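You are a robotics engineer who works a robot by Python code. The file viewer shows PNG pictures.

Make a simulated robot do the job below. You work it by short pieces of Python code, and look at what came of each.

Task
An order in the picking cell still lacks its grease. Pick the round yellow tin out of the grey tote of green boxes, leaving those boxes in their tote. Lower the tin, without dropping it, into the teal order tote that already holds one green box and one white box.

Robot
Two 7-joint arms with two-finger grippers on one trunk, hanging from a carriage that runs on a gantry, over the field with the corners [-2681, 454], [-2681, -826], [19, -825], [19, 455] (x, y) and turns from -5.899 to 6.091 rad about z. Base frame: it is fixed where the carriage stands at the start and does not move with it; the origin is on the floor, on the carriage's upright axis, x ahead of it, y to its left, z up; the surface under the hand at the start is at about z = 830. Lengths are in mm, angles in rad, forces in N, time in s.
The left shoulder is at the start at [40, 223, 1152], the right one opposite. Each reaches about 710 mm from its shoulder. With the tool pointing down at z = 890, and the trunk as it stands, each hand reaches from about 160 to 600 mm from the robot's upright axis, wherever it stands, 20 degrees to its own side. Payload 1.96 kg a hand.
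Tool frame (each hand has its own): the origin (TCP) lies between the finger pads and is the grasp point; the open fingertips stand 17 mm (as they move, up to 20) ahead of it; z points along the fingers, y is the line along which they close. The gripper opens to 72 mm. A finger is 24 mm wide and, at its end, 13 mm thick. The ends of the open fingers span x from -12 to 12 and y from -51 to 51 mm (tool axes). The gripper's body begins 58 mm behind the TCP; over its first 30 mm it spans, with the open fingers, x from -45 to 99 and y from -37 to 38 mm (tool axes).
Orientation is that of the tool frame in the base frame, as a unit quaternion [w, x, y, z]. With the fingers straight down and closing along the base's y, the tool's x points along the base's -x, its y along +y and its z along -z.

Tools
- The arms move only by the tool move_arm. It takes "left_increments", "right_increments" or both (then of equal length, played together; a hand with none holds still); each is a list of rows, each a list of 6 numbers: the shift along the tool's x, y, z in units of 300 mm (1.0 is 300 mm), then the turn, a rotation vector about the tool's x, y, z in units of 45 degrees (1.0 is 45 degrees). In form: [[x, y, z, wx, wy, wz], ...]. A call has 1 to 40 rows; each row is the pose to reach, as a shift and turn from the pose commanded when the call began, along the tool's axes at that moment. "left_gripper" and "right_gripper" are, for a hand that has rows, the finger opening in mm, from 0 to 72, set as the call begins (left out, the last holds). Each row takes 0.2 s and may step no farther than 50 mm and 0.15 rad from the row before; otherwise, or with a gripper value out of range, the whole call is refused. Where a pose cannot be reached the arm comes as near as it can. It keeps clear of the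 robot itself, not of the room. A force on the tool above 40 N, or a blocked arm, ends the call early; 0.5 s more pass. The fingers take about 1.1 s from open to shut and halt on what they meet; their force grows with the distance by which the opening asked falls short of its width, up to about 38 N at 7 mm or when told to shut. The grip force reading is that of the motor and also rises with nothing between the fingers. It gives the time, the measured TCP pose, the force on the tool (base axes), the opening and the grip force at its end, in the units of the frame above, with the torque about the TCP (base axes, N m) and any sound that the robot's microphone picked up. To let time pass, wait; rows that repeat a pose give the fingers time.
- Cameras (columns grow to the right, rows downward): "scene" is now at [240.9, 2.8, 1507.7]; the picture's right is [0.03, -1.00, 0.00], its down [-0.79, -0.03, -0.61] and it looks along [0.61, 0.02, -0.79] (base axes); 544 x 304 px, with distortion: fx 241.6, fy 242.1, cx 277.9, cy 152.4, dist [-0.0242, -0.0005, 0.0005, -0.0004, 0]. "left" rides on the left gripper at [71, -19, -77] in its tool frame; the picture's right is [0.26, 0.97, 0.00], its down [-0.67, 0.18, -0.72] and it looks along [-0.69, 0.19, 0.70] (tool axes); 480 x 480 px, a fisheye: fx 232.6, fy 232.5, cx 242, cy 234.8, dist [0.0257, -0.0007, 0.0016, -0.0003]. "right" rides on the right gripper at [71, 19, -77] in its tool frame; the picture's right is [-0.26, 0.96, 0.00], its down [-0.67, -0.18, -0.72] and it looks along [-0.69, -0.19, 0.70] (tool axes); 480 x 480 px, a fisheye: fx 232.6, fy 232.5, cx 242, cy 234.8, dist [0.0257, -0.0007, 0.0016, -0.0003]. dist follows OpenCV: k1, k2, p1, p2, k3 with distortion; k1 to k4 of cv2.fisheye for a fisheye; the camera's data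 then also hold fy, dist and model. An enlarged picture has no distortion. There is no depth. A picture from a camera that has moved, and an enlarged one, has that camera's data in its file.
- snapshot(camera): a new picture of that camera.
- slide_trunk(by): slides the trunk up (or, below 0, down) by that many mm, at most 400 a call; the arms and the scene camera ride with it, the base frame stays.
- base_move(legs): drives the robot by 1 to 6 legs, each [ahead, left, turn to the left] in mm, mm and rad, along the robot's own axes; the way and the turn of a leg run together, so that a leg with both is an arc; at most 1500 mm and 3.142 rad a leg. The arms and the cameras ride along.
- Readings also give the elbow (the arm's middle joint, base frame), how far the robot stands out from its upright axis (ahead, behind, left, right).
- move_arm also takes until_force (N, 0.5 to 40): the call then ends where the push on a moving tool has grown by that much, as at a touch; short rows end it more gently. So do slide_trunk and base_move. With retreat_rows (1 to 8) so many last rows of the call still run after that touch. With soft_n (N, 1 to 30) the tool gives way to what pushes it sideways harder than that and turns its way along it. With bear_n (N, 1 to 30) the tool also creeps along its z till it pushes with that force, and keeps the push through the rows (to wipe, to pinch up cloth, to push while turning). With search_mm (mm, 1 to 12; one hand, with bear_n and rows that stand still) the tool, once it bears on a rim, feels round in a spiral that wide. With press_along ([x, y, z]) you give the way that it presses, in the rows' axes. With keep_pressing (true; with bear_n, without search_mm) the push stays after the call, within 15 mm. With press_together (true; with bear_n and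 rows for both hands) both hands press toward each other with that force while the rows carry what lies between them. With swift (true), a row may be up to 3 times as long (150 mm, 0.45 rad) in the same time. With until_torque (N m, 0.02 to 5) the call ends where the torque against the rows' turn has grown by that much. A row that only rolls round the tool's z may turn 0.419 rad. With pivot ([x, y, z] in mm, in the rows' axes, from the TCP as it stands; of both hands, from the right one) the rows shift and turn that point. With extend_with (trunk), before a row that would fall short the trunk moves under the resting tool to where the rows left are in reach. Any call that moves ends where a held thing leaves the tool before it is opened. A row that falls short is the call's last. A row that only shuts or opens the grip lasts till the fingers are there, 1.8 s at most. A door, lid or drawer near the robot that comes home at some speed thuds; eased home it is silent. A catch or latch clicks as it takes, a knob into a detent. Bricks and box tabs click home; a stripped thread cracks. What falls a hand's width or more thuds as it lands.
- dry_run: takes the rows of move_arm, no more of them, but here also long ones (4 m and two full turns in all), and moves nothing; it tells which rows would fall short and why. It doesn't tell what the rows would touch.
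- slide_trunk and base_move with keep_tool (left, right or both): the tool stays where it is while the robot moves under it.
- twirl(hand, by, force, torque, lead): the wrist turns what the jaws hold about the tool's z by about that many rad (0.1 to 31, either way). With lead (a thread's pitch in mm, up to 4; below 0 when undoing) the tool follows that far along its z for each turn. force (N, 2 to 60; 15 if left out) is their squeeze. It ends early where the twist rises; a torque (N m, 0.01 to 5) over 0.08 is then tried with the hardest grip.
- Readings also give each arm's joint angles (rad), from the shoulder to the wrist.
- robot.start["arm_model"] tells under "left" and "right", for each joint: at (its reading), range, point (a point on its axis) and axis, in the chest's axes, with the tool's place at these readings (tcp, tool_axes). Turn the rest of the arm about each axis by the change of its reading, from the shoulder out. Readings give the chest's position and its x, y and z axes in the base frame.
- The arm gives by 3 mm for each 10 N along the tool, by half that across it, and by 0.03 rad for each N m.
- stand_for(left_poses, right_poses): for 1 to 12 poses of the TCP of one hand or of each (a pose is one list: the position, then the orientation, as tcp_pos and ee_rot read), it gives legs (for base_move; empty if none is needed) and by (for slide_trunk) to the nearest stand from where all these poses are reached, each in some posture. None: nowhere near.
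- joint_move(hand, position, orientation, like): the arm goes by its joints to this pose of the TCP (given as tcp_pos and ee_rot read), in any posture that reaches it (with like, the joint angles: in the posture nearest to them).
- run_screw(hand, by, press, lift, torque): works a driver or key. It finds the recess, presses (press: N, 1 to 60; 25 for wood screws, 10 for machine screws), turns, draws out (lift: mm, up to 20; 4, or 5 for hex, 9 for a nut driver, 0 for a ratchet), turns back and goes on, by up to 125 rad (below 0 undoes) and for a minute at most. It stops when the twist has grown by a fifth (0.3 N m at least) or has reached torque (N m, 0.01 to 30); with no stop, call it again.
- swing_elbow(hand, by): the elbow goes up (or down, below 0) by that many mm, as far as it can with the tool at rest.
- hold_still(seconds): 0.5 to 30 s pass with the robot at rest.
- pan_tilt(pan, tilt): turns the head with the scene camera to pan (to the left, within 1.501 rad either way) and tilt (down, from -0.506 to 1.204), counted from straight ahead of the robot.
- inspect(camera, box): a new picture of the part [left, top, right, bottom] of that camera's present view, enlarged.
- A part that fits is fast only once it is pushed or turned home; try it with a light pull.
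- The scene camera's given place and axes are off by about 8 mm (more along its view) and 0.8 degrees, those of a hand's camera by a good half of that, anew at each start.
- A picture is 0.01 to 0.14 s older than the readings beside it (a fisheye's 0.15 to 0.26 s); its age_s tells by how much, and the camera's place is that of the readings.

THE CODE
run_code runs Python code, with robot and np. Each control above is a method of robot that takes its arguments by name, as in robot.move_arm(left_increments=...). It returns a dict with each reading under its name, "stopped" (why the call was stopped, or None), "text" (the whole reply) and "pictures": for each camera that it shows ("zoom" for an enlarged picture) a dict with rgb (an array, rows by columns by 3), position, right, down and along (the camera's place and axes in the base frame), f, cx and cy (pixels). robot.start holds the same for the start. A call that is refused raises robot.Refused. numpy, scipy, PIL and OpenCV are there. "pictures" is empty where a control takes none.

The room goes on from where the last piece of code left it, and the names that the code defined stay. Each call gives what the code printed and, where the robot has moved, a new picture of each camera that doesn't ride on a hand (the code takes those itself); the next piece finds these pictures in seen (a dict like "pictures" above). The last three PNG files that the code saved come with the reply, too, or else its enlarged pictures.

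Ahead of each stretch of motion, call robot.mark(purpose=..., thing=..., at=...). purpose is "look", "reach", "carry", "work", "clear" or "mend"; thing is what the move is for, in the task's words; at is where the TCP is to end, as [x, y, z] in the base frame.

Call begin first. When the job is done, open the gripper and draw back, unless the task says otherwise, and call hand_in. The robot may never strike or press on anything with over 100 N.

Request:
begin()

```text
The code runs in /workdir/runs/start0.
time: 0.0
left_tcp_pos: [440.0, 171.4, 1284.0]
left_ee_rot: [0.0, 0.0, 1.0, 0.0]
left_contact_force: [-0.6, -0.2, -0.2]
left_ft_torque: [0.01, 0.02, 0.01]
left_width: 72.1
left_finger_force: 0.1
left_joint angles: [2.676, -0.068, 0.106, 0.883, 0.063, -1.789, 0.065]
left_elbow: [179.4, 200.5, 1372.9]
right_tcp_pos: [434.5, -198.2, 1289.1]
right_ee_rot: [0.0, 0.0, 1.0, 0.0]
right_contact_force: [0.2, -0.2, 0.5]
right_ft_torque: [0.03, 0.03, 0.04]
right_width: 71.9
right_finger_force: 0.0
right_joint angles: [2.697, -0.098, 0.021, 0.901, 0.347, -1.806, -0.276]
right_elbow: [177.2, -194.8, 1374.4]
trunk travel left (down, up): [-475.0, 365.0]
robot x, y, heading: [-1.4, -1.7, -0.001]
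stands out: [485.0, 94.0, 277.0, 278.0]
chest position: [-0.0, 0.4, 1152.2]
chest axes: [[1.0, 0.0, 0.0], [0.0, 1.0, 0.0], [0.0, 0.0, 1.0]]
head pan, tilt: [0.035, 0.918]
at 0 s; pictures: scene
```

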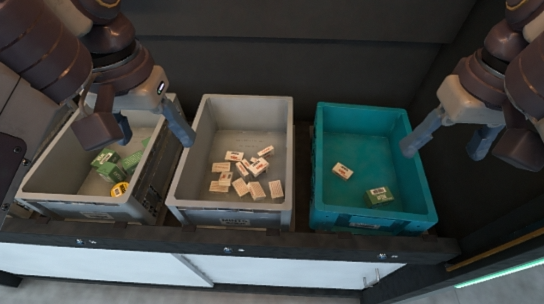

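```python
from PIL import Image
print({k:v for k,v in robot.start.items() if k not in('pictures','text')})
def sv(p,n,s=1):
    im=Image.fromarray(np.asarray(p['rgb']).astype('uint8'))
    if s!=1: im=im.resize((im.width*s,im.height*s),Image.LANCZOS)
    im.save(n)
S0=robot.snapshot(camera='scene')['pictures']['scene']
L0=robot.snapshot(camera='left')['pictures']['left']
R0=robot.snapshot(camera='right')['pictures']['right']
sv(S0,'s0.png',3);sv(L0,'l0.png',2);sv(R0,'r0.png',2)
for p in (S0,L0,R0): print({k:v for k,v in p.items() if k!='rgb'})
```

```text
{'stopped': None, 'time': 0.0, 'left_tcp_pos': [440.0, 171.4, 1284.0], 'left_ee_rot': [0.0, 0.0, 1.0, 0.0], 'left_contact_force': [-0.6, -0.2, -0.2], 'left_ft_torque': [0.01, 0.02, 0.01], 'left_width': 72.1, 'left_finger_force': 0.1, 'left_joint angles': [2.676, -0.068, 0.106, 0.883, 0.063, -1.789, 0.065], 'left_elbow': [179.4, 200.5, 1372.9], 'right_tcp_pos': [434.5, -198.2, 1289.1], 'right_ee_rot': [0.0, 0.0, 1.0, 0.0], 'right_contact_force': [0.2, -0.2, 0.5], 'right_ft_torque': [0.03, 0.03, 0.04], 'right_width': 71.9, 'right_finger_force': 0.0, 'right_joint angles': [2.697, -0.098, 0.021, 0.901, 0.347, -1.806, -0.276], 'right_elbow': [177.2, -194.8, 1374.4], 'trunk travel left (down, up)': [-475.0, 365.0], 'robot x, y, heading': [-1.4, -1.7, -0.001], 'stands out': [485.0, 94.0, 277.0, 278.0], 'chest position': [-0.0, 0.4, 1152.2], 'chest axes': [[1.0, 0.0, 0.0], [0.0, 1.0, 0.0], [0.0, 0.0, 1.0]], 'head pan, tilt': [0.035, 0.918], 'arm_model': {'left': {'at': [2.67646, -0.06877, 0.10594, 0.88279, 0.06301, -1.78949, 0.06388], 'range': [[-1.15192, 2.96706], [-0.40143, 2.56563], [-2.56563, 2.56563], [0.03491, 2.51327], [-1.46608, 1.46608], [-2.00713, 2.00713], [-3.00197, 3.00197]], 'point': [[40.0, 157.9, 0.0], [40.0, 222.7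, 0.0], [75.0, 217.3, 69.7], [181.2, 201.8, 219.8], [372.7, 176.7, 291.1], [440.3, 172.4, 306.1], [440.3, 172.4, 251.1]], 'axis': [[0.0, -1.0, 0.0], [-0.8938, 0.0, 0.4485], [-0.4475, 0.0688, -0.8916], [0.1251, 0.992, 0.0137], [-0.2165, 0.0138, 0.9762], [-0.0639, -0.998, -0.0001], [0.0, -0.0001, 1.0]], 'slides': [False, False, False, False, False, False, False], 'tcp': [440.3, 172.4, 133.1], 'tool_axes': [[-1.0, 0.0001, 0.0], [0.0001, 1.0, 0.0001], [0.0, 0.0001, -1.0]]}, 'right': {'at': [2.69601, -0.09791, 0.02164, 0.90024, 0.3475, -1.80572, -0.27646], 'range': [[-1.15192, 2.96706], [-0.40143, 2.56563], [-2.56563, 2.56563], [0.03491, 2.51327], [-1.46608, 1.46608], [-2.00713, 2.00713], [-3.00197, 3.00197]], 'point': [[40.0, -157.9, 0.0], [40.0, -222.7, 0.0], [73.5, -215.0, 70.2], [176.8, -196.6, 222.0], [369.0, -179.0, 293.7], [433.9, -197.5, 309.8], [433.9, -197.4, 254.8]], 'axis': [[0.0, -1.0, 0.0], [0.9024, 0.0, -0.431], [0.4289, 0.0978, 0.8981], [-0.0617, 0.995, -0.0789], [0.224, -0.0632, -0.9725], [-0.2733, -0.9619, -0.0004], [0.0001, 0.0004, -1.0]], 'slides': [False, False, False, False, False, False, False], 'tcp': [433.9, -197.4, 136.8], 'tool_axes': [[-1.0, 0.0003, -0.0001], [0.0003, 1.0, 0.0004], [0.0001, 0.0004, -1.0]]}}}
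{'position': array([ 240.9,    2.8, 1507.7]), 'right': array([ 0.0342, -0.9994,  0.    ]), 'down': array([-0.7935, -0.0272, -0.608 ]), 'along': array([ 0.6076,  0.0208, -0.794 ]), 'f': 241.6, 'cx': 277.9, 'cy': 152.4, 'fy': 242.1, 'dist': array([-0.0242, -0.0005,  0.0005, -0.0004,  0.    ]), 'model': 'radial', 'age_s': 0.048}
{'position': array([ 370.2,  152.5, 1362.9]), 'right': array([-2.604e-01,  9.655e-01, -6.000e-04]), 'down': array([0.6741, 0.1824, 0.7157]), 'along': array([ 0.6911,  0.1859, -0.6984]), 'f': 232.6, 'cx': 242.0, 'cy': 234.8, 'fy': 232.5, 'dist': array([ 0.0257, -0.0007,  0.0016, -0.0003]), 'model': 'fisheye', 'age_s': 0.183}
{'position': array([ 362.5, -179.7, 1365.2]), 'right': array([ 2.630e-01,  9.648e-01, -5.000e-04]), 'down': array([ 0.6748, -0.1835,  0.7148]), 'along': array([ 0.6896, -0.1884, -0.6993]), 'f': 232.6, 'cx': 242.0, 'cy': 234.8, 'fy': 232.5, 'dist': array([ 0.0257, -0.0007,  0.0016, -0.0003]), 'model': 'fisheye', 'age_s': 0.218}
at 0 s; pictures: s0.png, l0.png, r0.png
```

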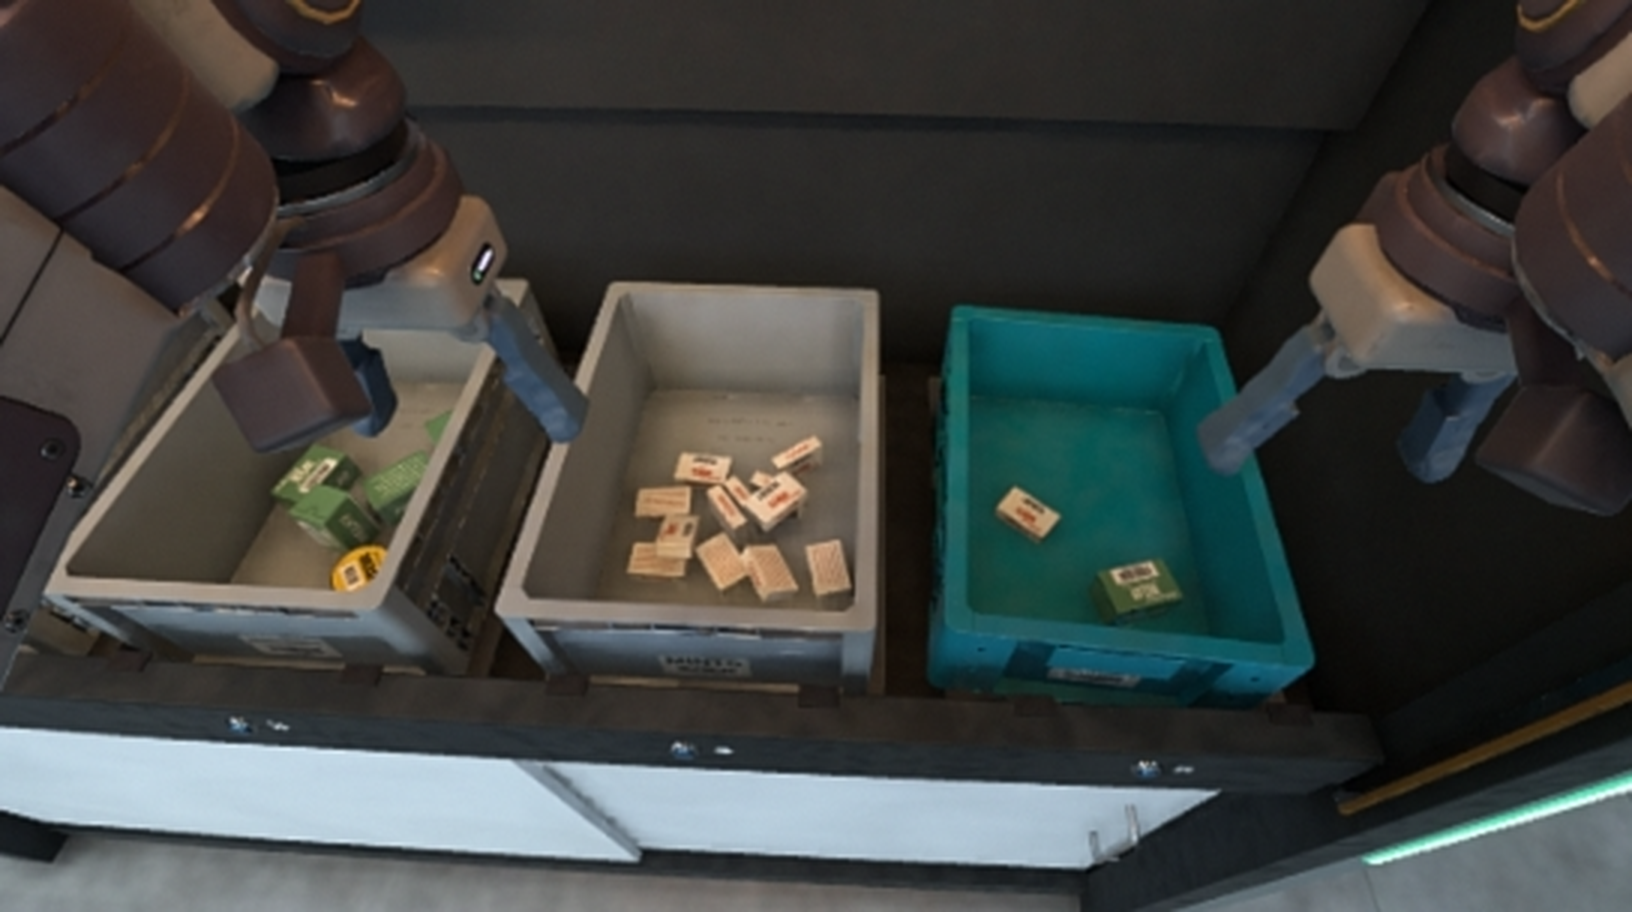

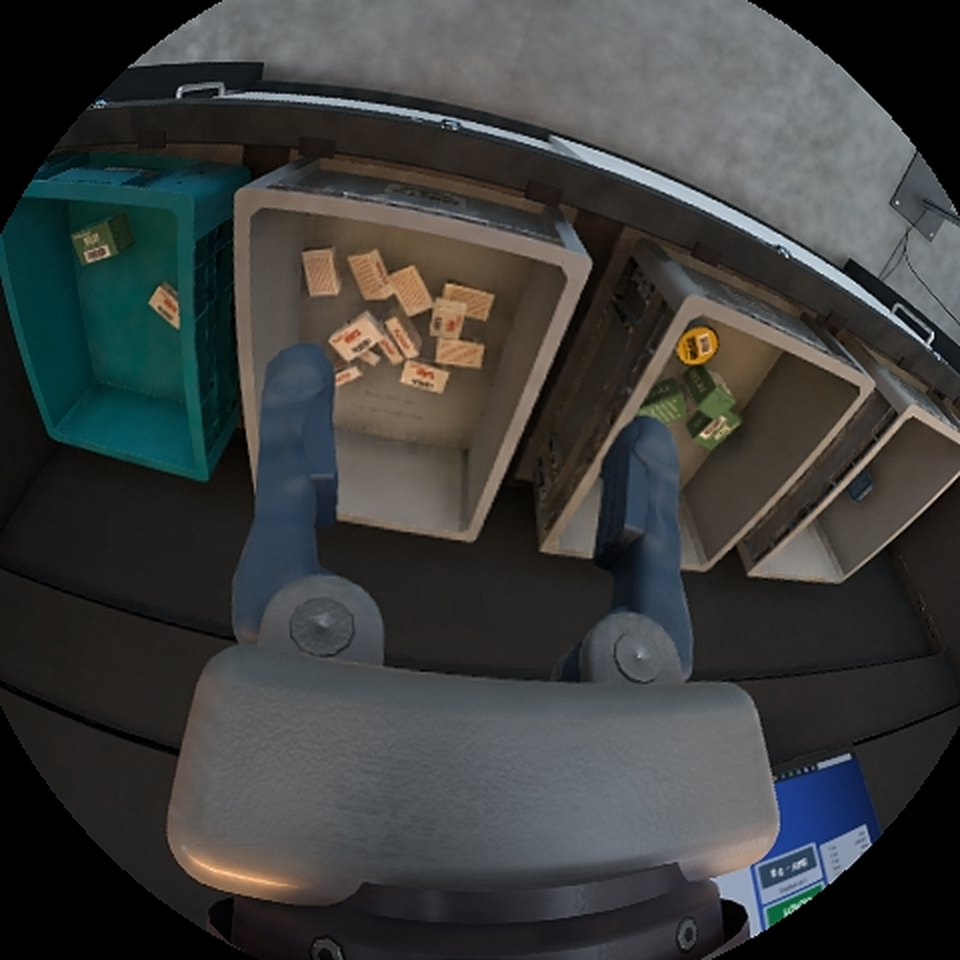

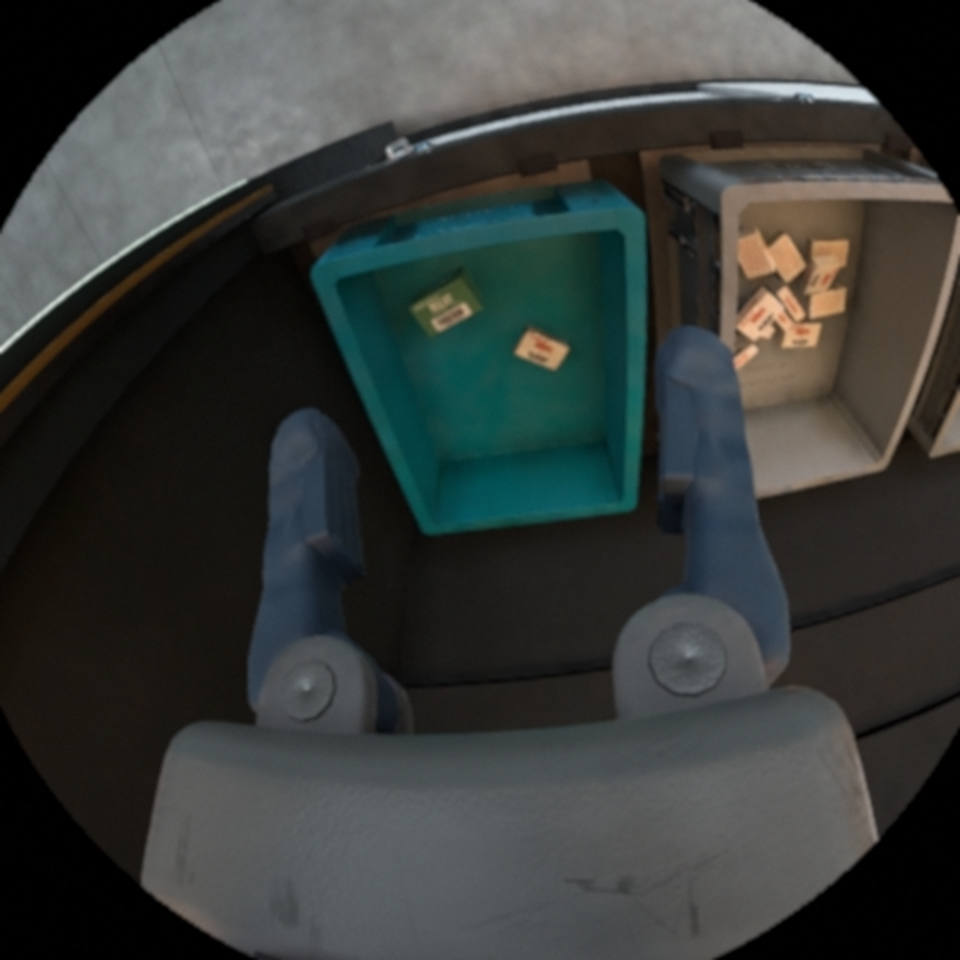

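```python
import cv2
def ray(p,u,v):
    K=np.array([[p['f'],0,p['cx']],[0,p.get('fy',p['f']),p['cy']],[0,0,1.]])
    pt=np.array([[[u,v]]],float)
    m=p.get('model')
    if m=='fisheye': x,y=cv2.fisheye.undistortPoints(pt,K,np.array(p['dist'],float))[0,0]
    elif m=='radial': x,y=cv2.undistortPoints(pt,K,np.array(p['dist'],float))[0,0]
    else: x,y=(u-K[0,2])/K[0,0],(v-K[1,2])/K[1,1]
    d=x*np.array(p['right'])+y*np.array(p['down'])+np.array(p['along'])
    return np.array(p['position'],float),d/np.linalg.norm(d)
def proj(p,P):
    P=np.atleast_2d(np.array(P,float))-np.array(p['position'])
    C=np.stack([P@np.array(p['right']),P@np.array(p['down']),P@np.array(p['along'])],1)
    K=np.array([[p['f'],0,p['cx']],[0,p.get('fy',p['f']),p['cy']],[0,0,1.]])
    m=p.get('model')
    if m=='fisheye':
        r=np.hypot(C[:,0],C[:,1]);th=np.arctan2(r,C[:,2]);k=p['dist']
        td=th*(1+k[0]*th**2+k[1]*th**4+k[2]*th**6+k[3]*th**8)
        return np.stack([K[0,0]*td*C[:,0]/r+K[0,2],K[1,1]*td*C[:,1]/r+K[1,2]],1)
    d=np.array(p['dist'],float) if m=='radial' else np.zeros(5)
    return cv2.projectPoints(C,np.zeros(3),np.zeros(3),K,d)[0][:,0]
def tri(*rs):
    A=np.zeros((3,3));b=np.zeros(3)
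    for o,d in rs:
        M=np.eye(3)-np.outer(d,d);A+=M;b+=M@o
    P=np.linalg.solve(A,b)
    return P.round(1),[round(float(np.linalg.norm(np.cross(P-o,d))),1) for o,d in rs]
def atz(r,z):
    o,d=r;return (o+d*(z-o[2])/d[2]).round(1)
Z1=robot.inspect(camera='scene',box=[75,125,170,215])['pictures']['zoom']
Z2=robot.inspect(camera='left',box=[305,135,405,235])['pictures']['zoom']
Z3=robot.inspect(camera='scene',box=[295,90,455,245])['pictures']['zoom']
for p in (Z1,Z2,Z3): print(p['rgb'].shape,{k:v for k,v in p.items() if k!='rgb'})
sv(Z1,'z1.png');sv(Z2,'z2.png');sv(Z3,'z3.png')
def s3(u,v): return ray(S0,(u+.5)/3-.5,(v+.5)/3-.5)
def l2(u,v): return ray(L0,(u+.5)/2-.5,(v+.5)/2-.5)
def r2(u,v): return ray(R0,(u+.5)/2-.5,(v+.5)/2-.5)
print('tin',tri(s3(360,569),l2(699,345)))
print('grey near right',tri(s3(378,609),l2(688,296)))
print('grey near left',tri(s3(48,592),l2(877,380)))
print('grey far right',tri(s3(527,281),l2(541,551)))
print('mid nr',tri(s3(877,630),l2(237,191),r2(724,187)))
print('mid nl',tri(s3(497,612),l2(592,258)))
print('mid fl',tri(s3(611,283),l2(474,541),r2(886,468)))
print('teal nl',tri(s3(945,631),l2(193,195),r2(644,207)))
print('teal nr',tri(s3(1312,670),r2(312,268)))
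print('teal fl',tri(s3(953,305),l2(206,480),r2(636,510)))
print('teal fr',tri(s3(1216,326),l2(50,437),r2(422,533)))
print('white',tri(s3(1027,511),r2(542,349)))
print('green',tri(s3(1135,573),r2(451,316),l2(95,254)))
```

```text
(307, 544, 3) {'position': array([ 240.9,    2.8, 1507.7]), 'right': array([ 0.0342, -0.9994,  0.    ]), 'down': array([-0.7935, -0.0272, -0.608 ]), 'along': array([ 0.6076,  0.0208, -0.794 ]), 'f': 811.1, 'cx': 800.8, 'cy': 93.7, 'age_s': 0.048}
(480, 480, 3) {'position': array([ 370.2,  152.5, 1362.9]), 'right': array([-2.604e-01,  9.655e-01, -6.000e-04]), 'down': array([0.6741, 0.1824, 0.7157]), 'along': array([ 0.6911,  0.1859, -0.6984]), 'f': 780.6, 'cx': -216.7, 'cy': 452.7, 'age_s': 0.183}
(307, 544, 3) {'position': array([ 240.9,    2.8, 1507.7]), 'right': array([ 0.0342, -0.9994,  0.    ]), 'down': array([-0.7935, -0.0272, -0.608 ]), 'along': array([ 0.6076,  0.0208, -0.794 ]), 'f': 471.5, 'cx': 79.3, 'cy': 123.7, 'age_s': 0.048}
tin (array([544.1, 449.4, 925.2]), [1.6, 1.6])
grey near right (array([475.6, 368. , 991.8]), [0.6, 0.6])
grey near left (array([ 447.8,  562.3, 1061.9]), [2.2, 2.2])
grey far right (array([888.2, 376.4, 979.9]), [1.8, 1.8])
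mid nr (array([ 465.3,  -17.8, 1011.6]), [3.0, 6.1, 5.0])
mid nl (array([ 469.6,  266.2, 1006. ]), [1.2, 1.2])
mid fl (array([ 842. ,  262.6, 1017.7]), [4.0, 3.1, 3.4])
teal nl (array([481.9, -75.3, 979. ]), [2.2, 5.3, 3.1])
teal nr (array([ 466.9, -377. ,  946.4]), [3.4, 3.4])
teal fl (array([ 865.2, -106.5,  980.3]), [3.5, 0.7, 2.9])
teal fr (array([ 863.1, -406.9,  962.9]), [5.9, 5.2, 3.6])
white (array([ 674.2, -189.2,  855.9]), [1.1, 1.1])
green (array([ 585.8, -276.7,  893.6]), [4.0, 4.6, 6.9])
at 0 s; pictures: z1.png, z2.png, z3.png
```

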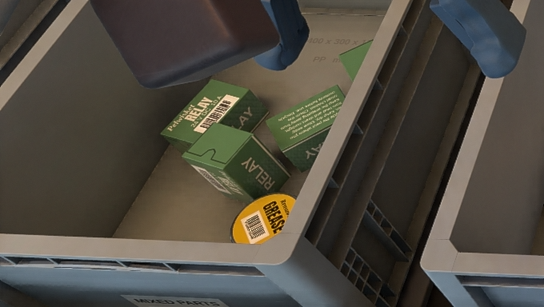

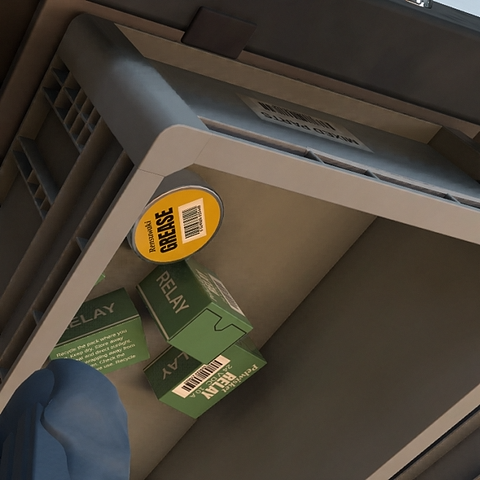

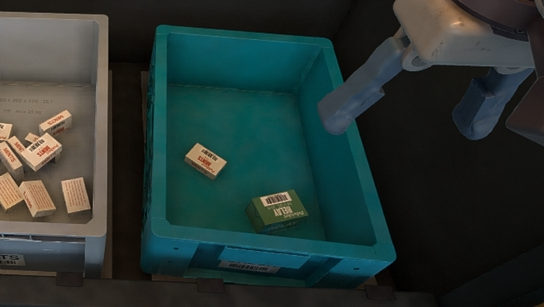

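```python
for z in (1000,1010):
    print(z,'grey',[atz(r,z) for r in (s3(378,609),l2(688,296),s3(48,592),l2(877,380),s3(527,281),l2(541,551),l2(707,572))])
print('tin',[ (atz(s3(360,569),z),atz(l2(699,345),z)) for z in (860,880)])
print('counter right end',atz(s3(1380,760),830),atz(s3(1370,718),830),tri(s3(1370,718),r2(262,255)))
print('counter front',atz(s3(640,765),830),atz(s3(0,727),830))
print('floor',atz(s3(1085,870),0),atz(s3(1365,860),0),atz(s3(1630,780),0))
print('back right corner',tri(s3(1325,130),r2(405,686)))
print('monitor',l2(830,800),l2(850,755),l2(780,775))
Za=robot.inspect(camera='right',box=[0,40,240,280])['pictures']['zoom']
Zb=robot.inspect(camera='left',box=[330,170,480,470])['pictures']['zoom']
Zc=robot.inspect(camera='scene',box=[340,150,544,304])['pictures']['zoom']
for p,n in ((Za,'z1.png'),(Zb,'z2.png'),(Zc,'z3.png')):
    im=(255*(p['rgb']/255.)**0.55).astype('uint8'); sv({'rgb':im},n,2)
```

```text
1000 grey [array([ 472.1,  361.6, 1000. ]), array([ 472.9,  363.8, 1000. ]), array([ 474.9,  636.3, 1000. ]), array([ 465.2,  650.8, 1000. ]), array([ 861.3,  360.4, 1000. ]), array([ 863.6,  366.2, 1000. ]), array([ 863.5,  658.6, 1000. ])]
1010 grey [array([ 467.5,  354.5, 1010. ]), array([ 470.1,  358. , 1010. ]), array([ 470.3,  623.8, 1010. ]), array([ 462.6,  637.1, 1010. ]), array([ 849.1,  353.4, 1010. ]), array([ 850. ,  360.3, 1010. ]), array([ 849.9,  644.7, 1010. ])]
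tin [(array([578.6, 497.5, 860. ]), array([569.3, 495.5, 860. ])), (array([568.2, 482.3, 880. ]), array([561.4, 481.9, 880. ]))]
counter right end [ 433.  -485.5  830. ] [ 471.1 -491.6  830. ] (array([ 441.6, -438.9,  908.8]), [5.1, 5.1])
counter front [409.3 182.6 830. ] [413.7 798.4 830. ]
floor [ 458.6 -451.     0. ] [ 485.9 -981.1    0. ] [  636.5 -1587.7     0. ]
back right corner (array([ 872.2, -415.4, 1185.2]), [4.4, 4.4])
monitor (array([ 370.2,  152.5, 1362.9]), array([0.60646432, 0.79415795, 0.03891245])) (array([ 370.2,  152.5, 1362.9]), array([ 0.56222705,  0.82642758, -0.03030184])) (array([ 370.2,  152.5, 1362.9]), array([ 0.66893785,  0.74241102, -0.03671551]))
at 0 s; pictures: z1.png, z2.png, z3.png
```

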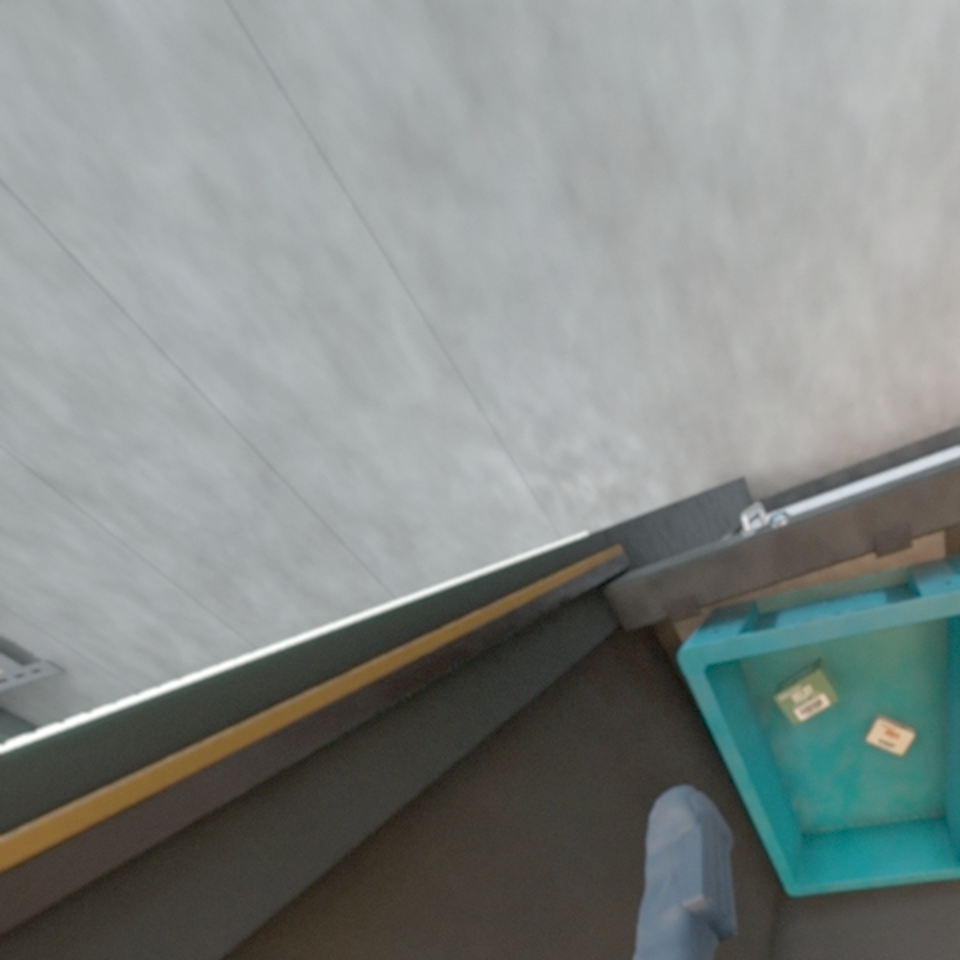

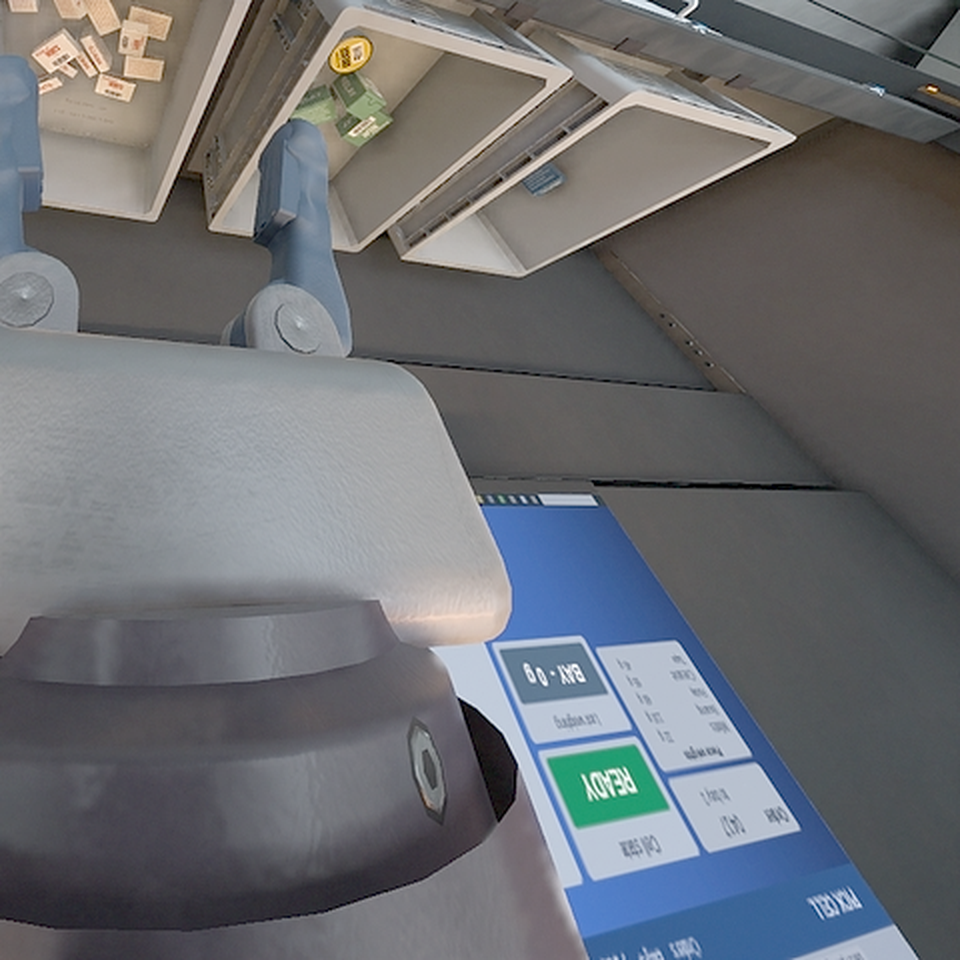

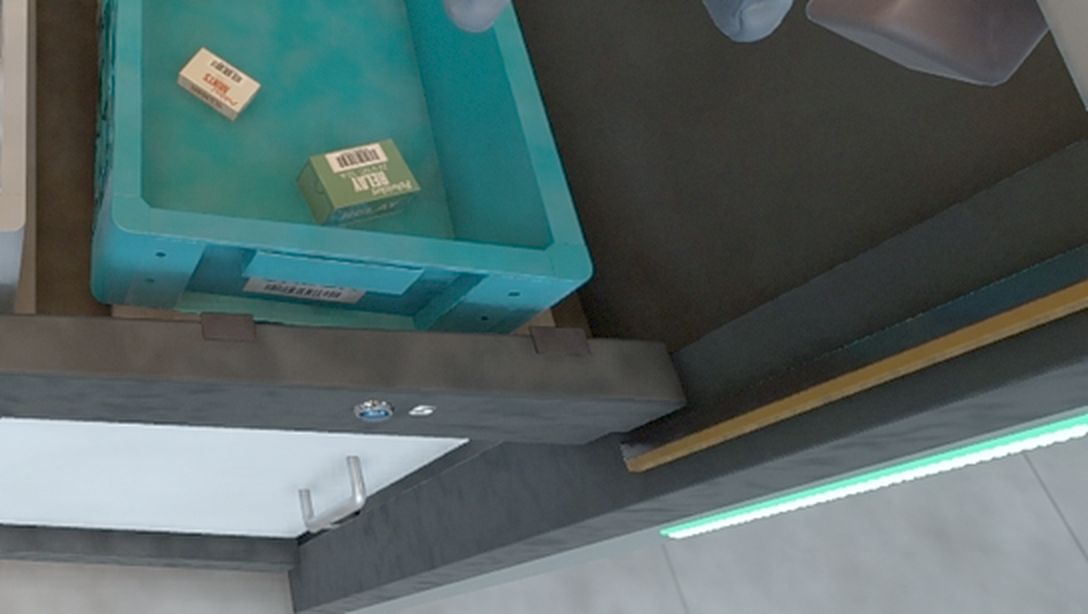

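```python
from scipy.spatial.transform import Rotation as Rot, Slerp
def q2R(q): return Rot.from_quat([q[1],q[2],q[3],q[0]])
def R2q(R): x,y,z,w=R.as_quat(); return [w,x,y,z]
Rd=q2R([0,0,1,0])
def yawR(a): return Rot.from_rotvec([0,0,a])*Rd
def row(p0,R0_,p,R):
    return list(R0_.inv().apply(np.array(p,float)-p0)/300)+list((R0_.inv()*R).as_rotvec()/(np.pi/4))
p0=np.array(robot.start['left_tcp_pos'])
def test(base,poses):
    B=Rot.from_rotvec([0,0,base[2]])
    rows=[row(p0,Rd,B.inv().apply(np.array(p)-[base[0],base[1],0]),B.inv()*yawR(np.radians(y))) for p,y in poses]
    print(base,robot.dry_run(left_increments=rows)['text'])
test((15,400,-0.7),[([572,490,1080],-150),([572,490,850],-150)])
test((15,-430,-0.7),[([690,-290,1080],-150),([690,-290,850],-150)])
test((15,-420,-0.8),[([700,-290,1080],-150),([700,-290,850],-150)])
# tin outline and boxes from the enlarged left picture
pts=[(134,237),(143,209),(165,191),(195,186),(218,197),(223,215),(208,242),(180,260),(150,261)]
for z in (860,870):
    P=np.array([atz(ray(Z2,*q),z) for q in pts])[:,:2]
    s=np.linalg.lstsq(np.c_[2*P,np.ones(len(P))],(P**2).sum(1),rcond=None)[0]
    print(z,s[:2],2*np.sqrt(s[2]+s[0]**2+s[1]**2))
print('box base',[atz(ray(Z2,*q),835) for q in [(137,286),(167,341)]])
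print('floor edge',[atz(ray(Z2,*q),835) for q in [(375,218),(262,348),(148,478)]])
```

```text
(15, 400, -0.7) every row is in reach
(15, -430, -0.7) every row is in reach
(15, -420, -0.8) every row is in reach
860 [571.65629979 495.98784434] 60.60630403918423
870 [567.66317819 489.12555733] 59.43531483120482
box base [array([636.3, 514.8, 835. ]), array([677.7, 570.5, 835. ])]
floor edge [array([538.3, 650.9, 835. ]), array([663.1, 653. , 835. ]), array([832.3, 654.9, 835. ])]
at 0 s; pictures: scene
```

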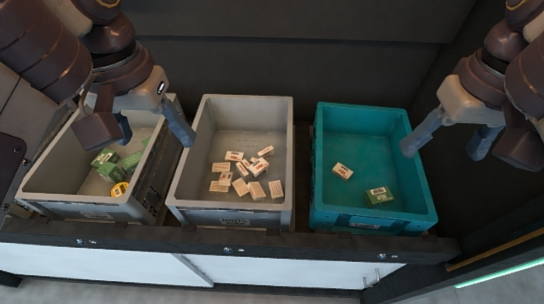

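```python
def leg(cur,tgt):
    th=tgt[2]-cur[2]; c,s=np.cos(cur[2]),np.sin(cur[2])
    d=np.array([[c,s],[-s,c]])@(np.array(tgt[:2],float)-cur[:2])
    if abs(th)>1e-4:
        d=np.linalg.solve(np.array([[np.sin(th),-(1-np.cos(th))],[1-np.cos(th),np.sin(th)]])/th,d)
    return [float(d[0]),float(d[1]),float(th)]
lg=leg(robot.start['robot x, y, heading'],(10,410,-0.75));print(lg)
robot.mark(purpose='reach',thing='round yellow tin',at=[572,492,855])
r=robot.base_move(legs=[lg]);print(r['text'])
L1=robot.snapshot(camera='left')['pictures']['left'];sv(L1,'l1.png',2)
S1=robot.snapshot(camera='scene')['pictures']['scene'];sv(S1,'s1.png',2)
```

```text
[-143.71611972426112, 396.39637498525116, -0.749]
time: 2.8
left_tcp_pos: [451.8, 240.6, 1284.5]
left_ee_rot: [0.0, 0.363, 0.932, 0.0]
left_contact_force: [0.0, 0.1, 0.2]
left_ft_torque: [-0.01, 0.01, 0.02]
left_width: 72.1
left_finger_force: 0.0
left_joint angles: [2.677, -0.068, 0.106, 0.883, 0.063, -1.789, 0.065]
left_elbow: [277.8, 438.3, 1370.2]
right_tcp_pos: [197.9, -28.0, 1289.6]
right_ee_rot: [0.001, 0.362, 0.932, 0.0]
right_contact_force: [0.0, 0.2, -0.4]
right_ft_torque: [-0.02, 0.0, 0.01]
right_width: 71.9
right_finger_force: 0.1
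right_joint angles: [2.697, -0.098, 0.021, 0.901, 0.347, -1.806, -0.276]
right_elbow: [8.8, 145.1, 1373.0]
trunk travel left (down, up): [-475.0, 365.0]
robot x, y, heading: [12.4, 412.7, -0.741]
stands out: [485.0, 94.0, 277.0, 278.0]
chest position: [12.3, 411.7, 1152.1]
chest axes: [[0.7371, -0.6758, -0.0002], [0.6758, 0.7371, 0.0001], [0.0001, -0.0002, 1.0]]
head pan, tilt: [0.035, 0.918]
at 3 s; pictures: scene, l1.png, s1.png
```

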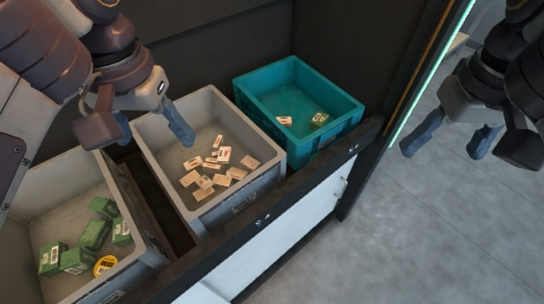

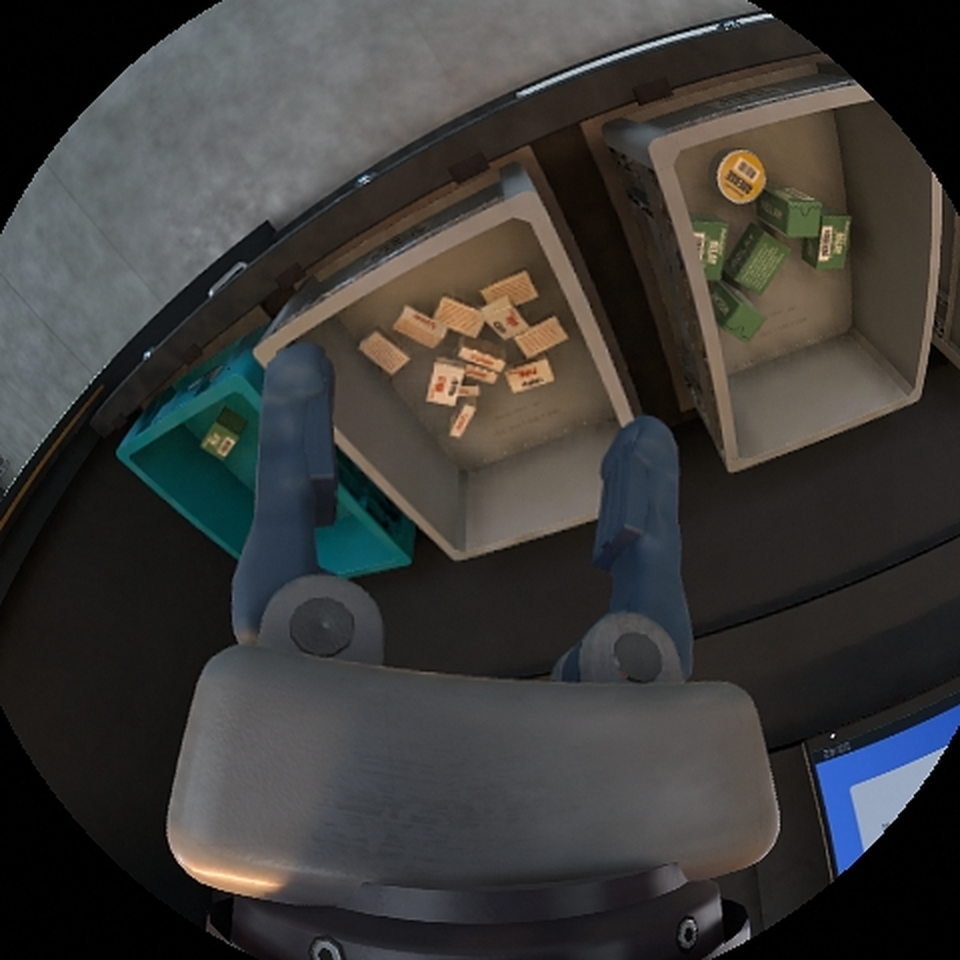

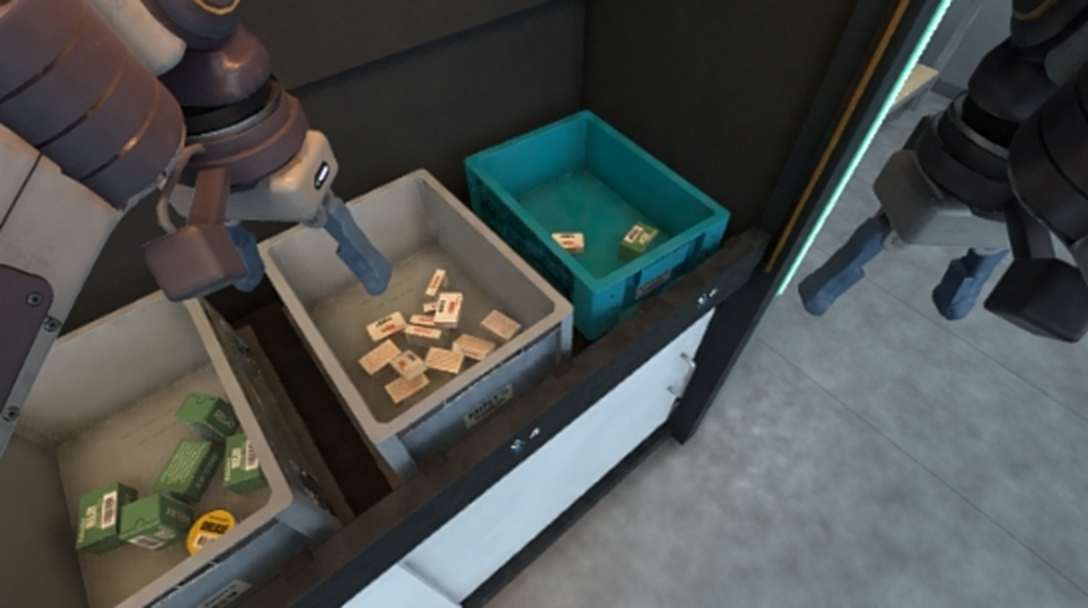

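```python
Z4=robot.inspect(camera='left',box=[330,50,430,150])['pictures']['zoom']
Z5=robot.inspect(camera='scene',box=[30,190,160,295])['pictures']['zoom']
Z6=robot.inspect(camera='scene',box=[225,50,375,175])['pictures']['zoom']
def yellow(p):
    h=cv2.cvtColor(np.ascontiguousarray(p['rgb']).astype('uint8'),cv2.COLOR_RGB2HSV)
    m=((h[...,0]>14)&(h[...,0]<32)&(h[...,1]>150)&(h[...,2]>90)).astype('uint8')
    m=cv2.morphologyEx(m,cv2.MORPH_CLOSE,np.ones((5,5)))
    c=max(cv2.findContours(m,cv2.RETR_EXTERNAL,cv2.CHAIN_APPROX_NONE)[0],key=cv2.contourArea)
    return cv2.convexHull(c)[:,0].astype(float)
def circ(p,pts,z):
    P=np.array([atz(ray(p,*q),z) for q in pts])[:,:2]
    s=np.linalg.lstsq(np.c_[2*P,np.ones(len(P))],(P**2).sum(1),rcond=None)[0]
    rr=np.sqrt(s[2]+s[0]**2+s[1]**2)
    return s[:2].round(1),round(2*rr,1),round(np.std(np.linalg.norm(P-s[:2],axis=1)),2)
for z in (850,860,870,880,890):
    print(z,[circ(p,yellow(p),z)[:2] for p in (Z1,Z5,Z2,Z4)])
def ortho(p,z,x0,x1,y0,y1,s=2):
    xs=np.arange(x1,x0,-1/s);ys=np.arange(y1,y0,-1/s)
    Y,X=np.meshgrid(ys,xs)
    uv=proj(p,np.c_[X.ravel(),Y.ravel(),np.full(X.size,z)]).astype('float32').reshape(*X.shape,2)
    im=cv2.remap(np.ascontiguousarray(p['rgb']).astype('uint8'),uv[...,0],uv[...,1],cv2.INTER_CUBIC)
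    for x in range(int(np.ceil(x0/50)*50),x1,50):
        v=int((x1-x)*s);cv2.line(im,(0,v),(12,v),(255,255,255));cv2.putText(im,str(x),(14,v+4),0,.4,(255,255,255))
    for y in range(int(np.ceil(y0/50)*50),y1,50):
        u=int((y1-y)*s);cv2.line(im,(u,0),(u,12),(255,255,255));cv2.putText(im,str(y),(u-12,24),0,.4,(255,255,255))
    return im
sv(Z4,'z1.png',2);sv(Z5,'z2.png',2)
sv({'rgb':np.hstack([ortho(Z4,870,460,800,350,670),ortho(Z5,870,460,800,350,670)])},'z3.png')
```

```text
850 [(array([584.7, 505.8]), np.float64(52.2)), (array([582.2, 494.8]), np.float64(56.9)), (array([576.5, 503.2]), np.float64(58.5)), (array([572.7, 501.2]), np.float64(57.8))]
860 [(array([579.4, 498.1]), np.float64(51.4)), (array([576.3, 491.1]), np.float64(56.0)), (array([572.5, 496.4]), np.float64(57.4)), (array([569.1, 496.8]), np.float64(56.7))]
870 [(array([574.2, 490.5]), np.float64(50.6)), (array([570.3, 487.4]), np.float64(55.2)), (array([568.4, 489.6]), np.float64(56.3)), (array([565.5, 492.3]), np.float64(55.6))]
880 [(array([569. , 482.8]), np.float64(49.8)), (array([564.4, 483.7]), np.float64(54.3)), (array([564.4, 482.7]), np.float64(55.1)), (array([561.8, 487.9]), np.float64(54.4))]
890 [(array([563.8, 475.2]), np.float64(49.0)), (array([558.4, 479.9]), np.float64(53.4)), (array([560.4, 475.9]), np.float64(54.0)), (array([558.2, 483.4]), np.float64(53.3))]
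at 3 s; pictures: z1.png, z2.png, z3.png
```

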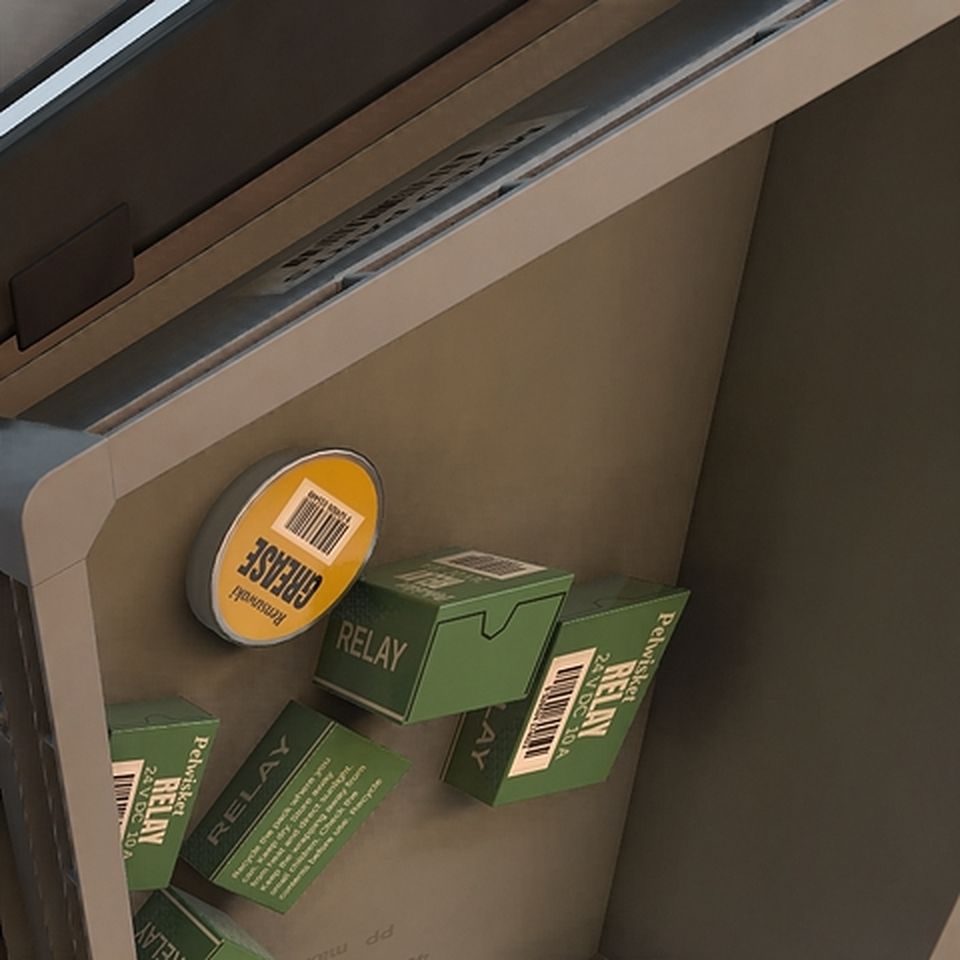

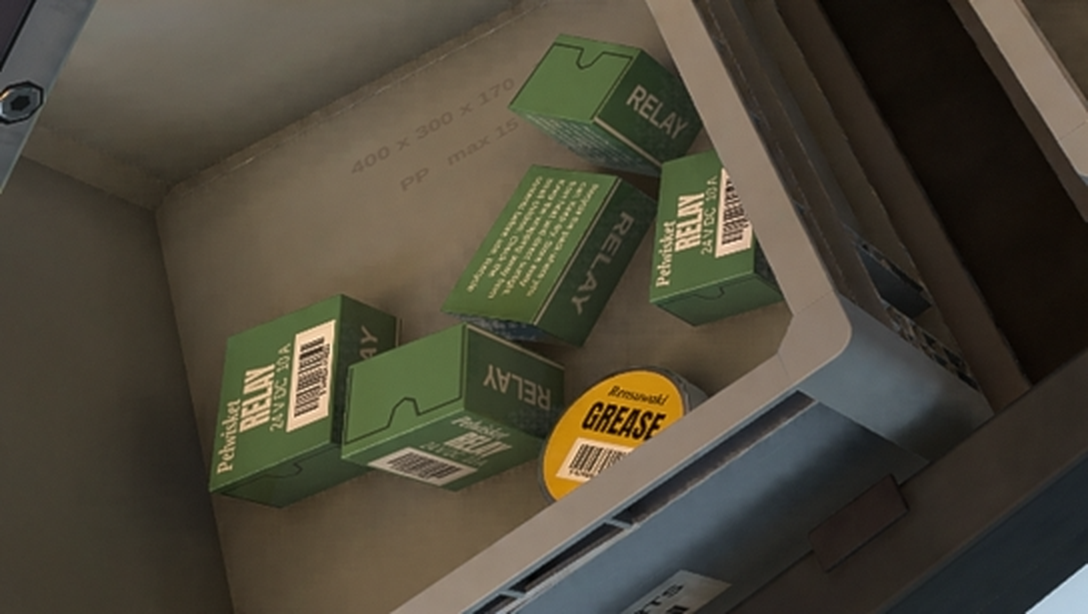

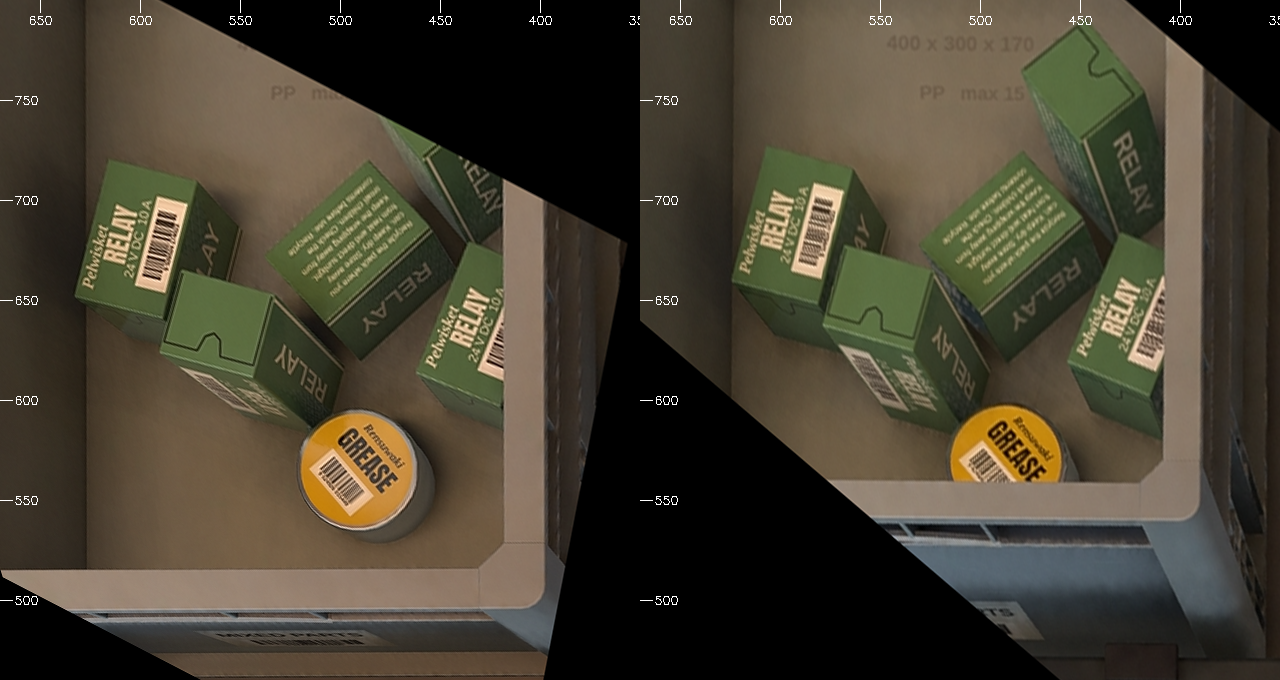

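```python
Za=robot.inspect(camera='scene',box=[385,70,535,175])['pictures']['zoom'];sv(Za,'z1.png',2)
Zb=robot.inspect(camera='left',box=[105,150,365,360])['pictures']['zoom'];sv(Zb,'z2.png',2)
sv({'rgb':np.hstack([ortho(Z3,840,440,900,-440,-60,1.5),ortho(Z6,840,440,900,-440,-60,1.5)])},'z3.png')
def path(p0,R0_,pts,Rend,step=40,ang=0.12,nmin=3,rot_end=1.0):
    # Bezier through control points, eased
    C=np.array([p0]+list(pts),float)
    def bez(t):
        c=C.copy()
        while len(c)>1: c=(1-t)*c[:-1]+t*c[1:]
        return c[0]
    ts=np.linspace(0,1,400);P=np.array([bez(t) for t in ts]);s=np.r_[0,np.cumsum(np.linalg.norm(np.diff(P,axis=0),axis=1))]
    rv=(R0_.inv()*Rend).as_rotvec()
    n=max(nmin,int(np.ceil(1.5*max(s[-1]/step,np.linalg.norm(rv)/ang/rot_end))))
    rows=[]
    for i in range(1,n+1):
        u=i/n;e=3*u*u-2*u**3
        rows.append([float(v) for v in row(p0,R0_,bez(np.interp(e*s[-1],s,ts)),R0_*Rot.from_rotvec(rv*min(1,e/rot_end)))])
    return rows
def cur(r): return np.array(r['left_tcp_pos']),q2R(r['left_ee_rot'])
p,R=cur(r)
rows=path(p,R,[[560,495,1230],[570,495,1040]],yawR(np.radians(-95)),step=48)
print(len(rows),robot.dry_run(left_increments=rows+[row(p,R,[570,495,z],yawR(np.radians(-95))) for z in (1000,950,900,858)])['text'])
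```

```text
13 every row is in reach
at 3 s; pictures: scene, z1.png, z2.png, z3.png
```

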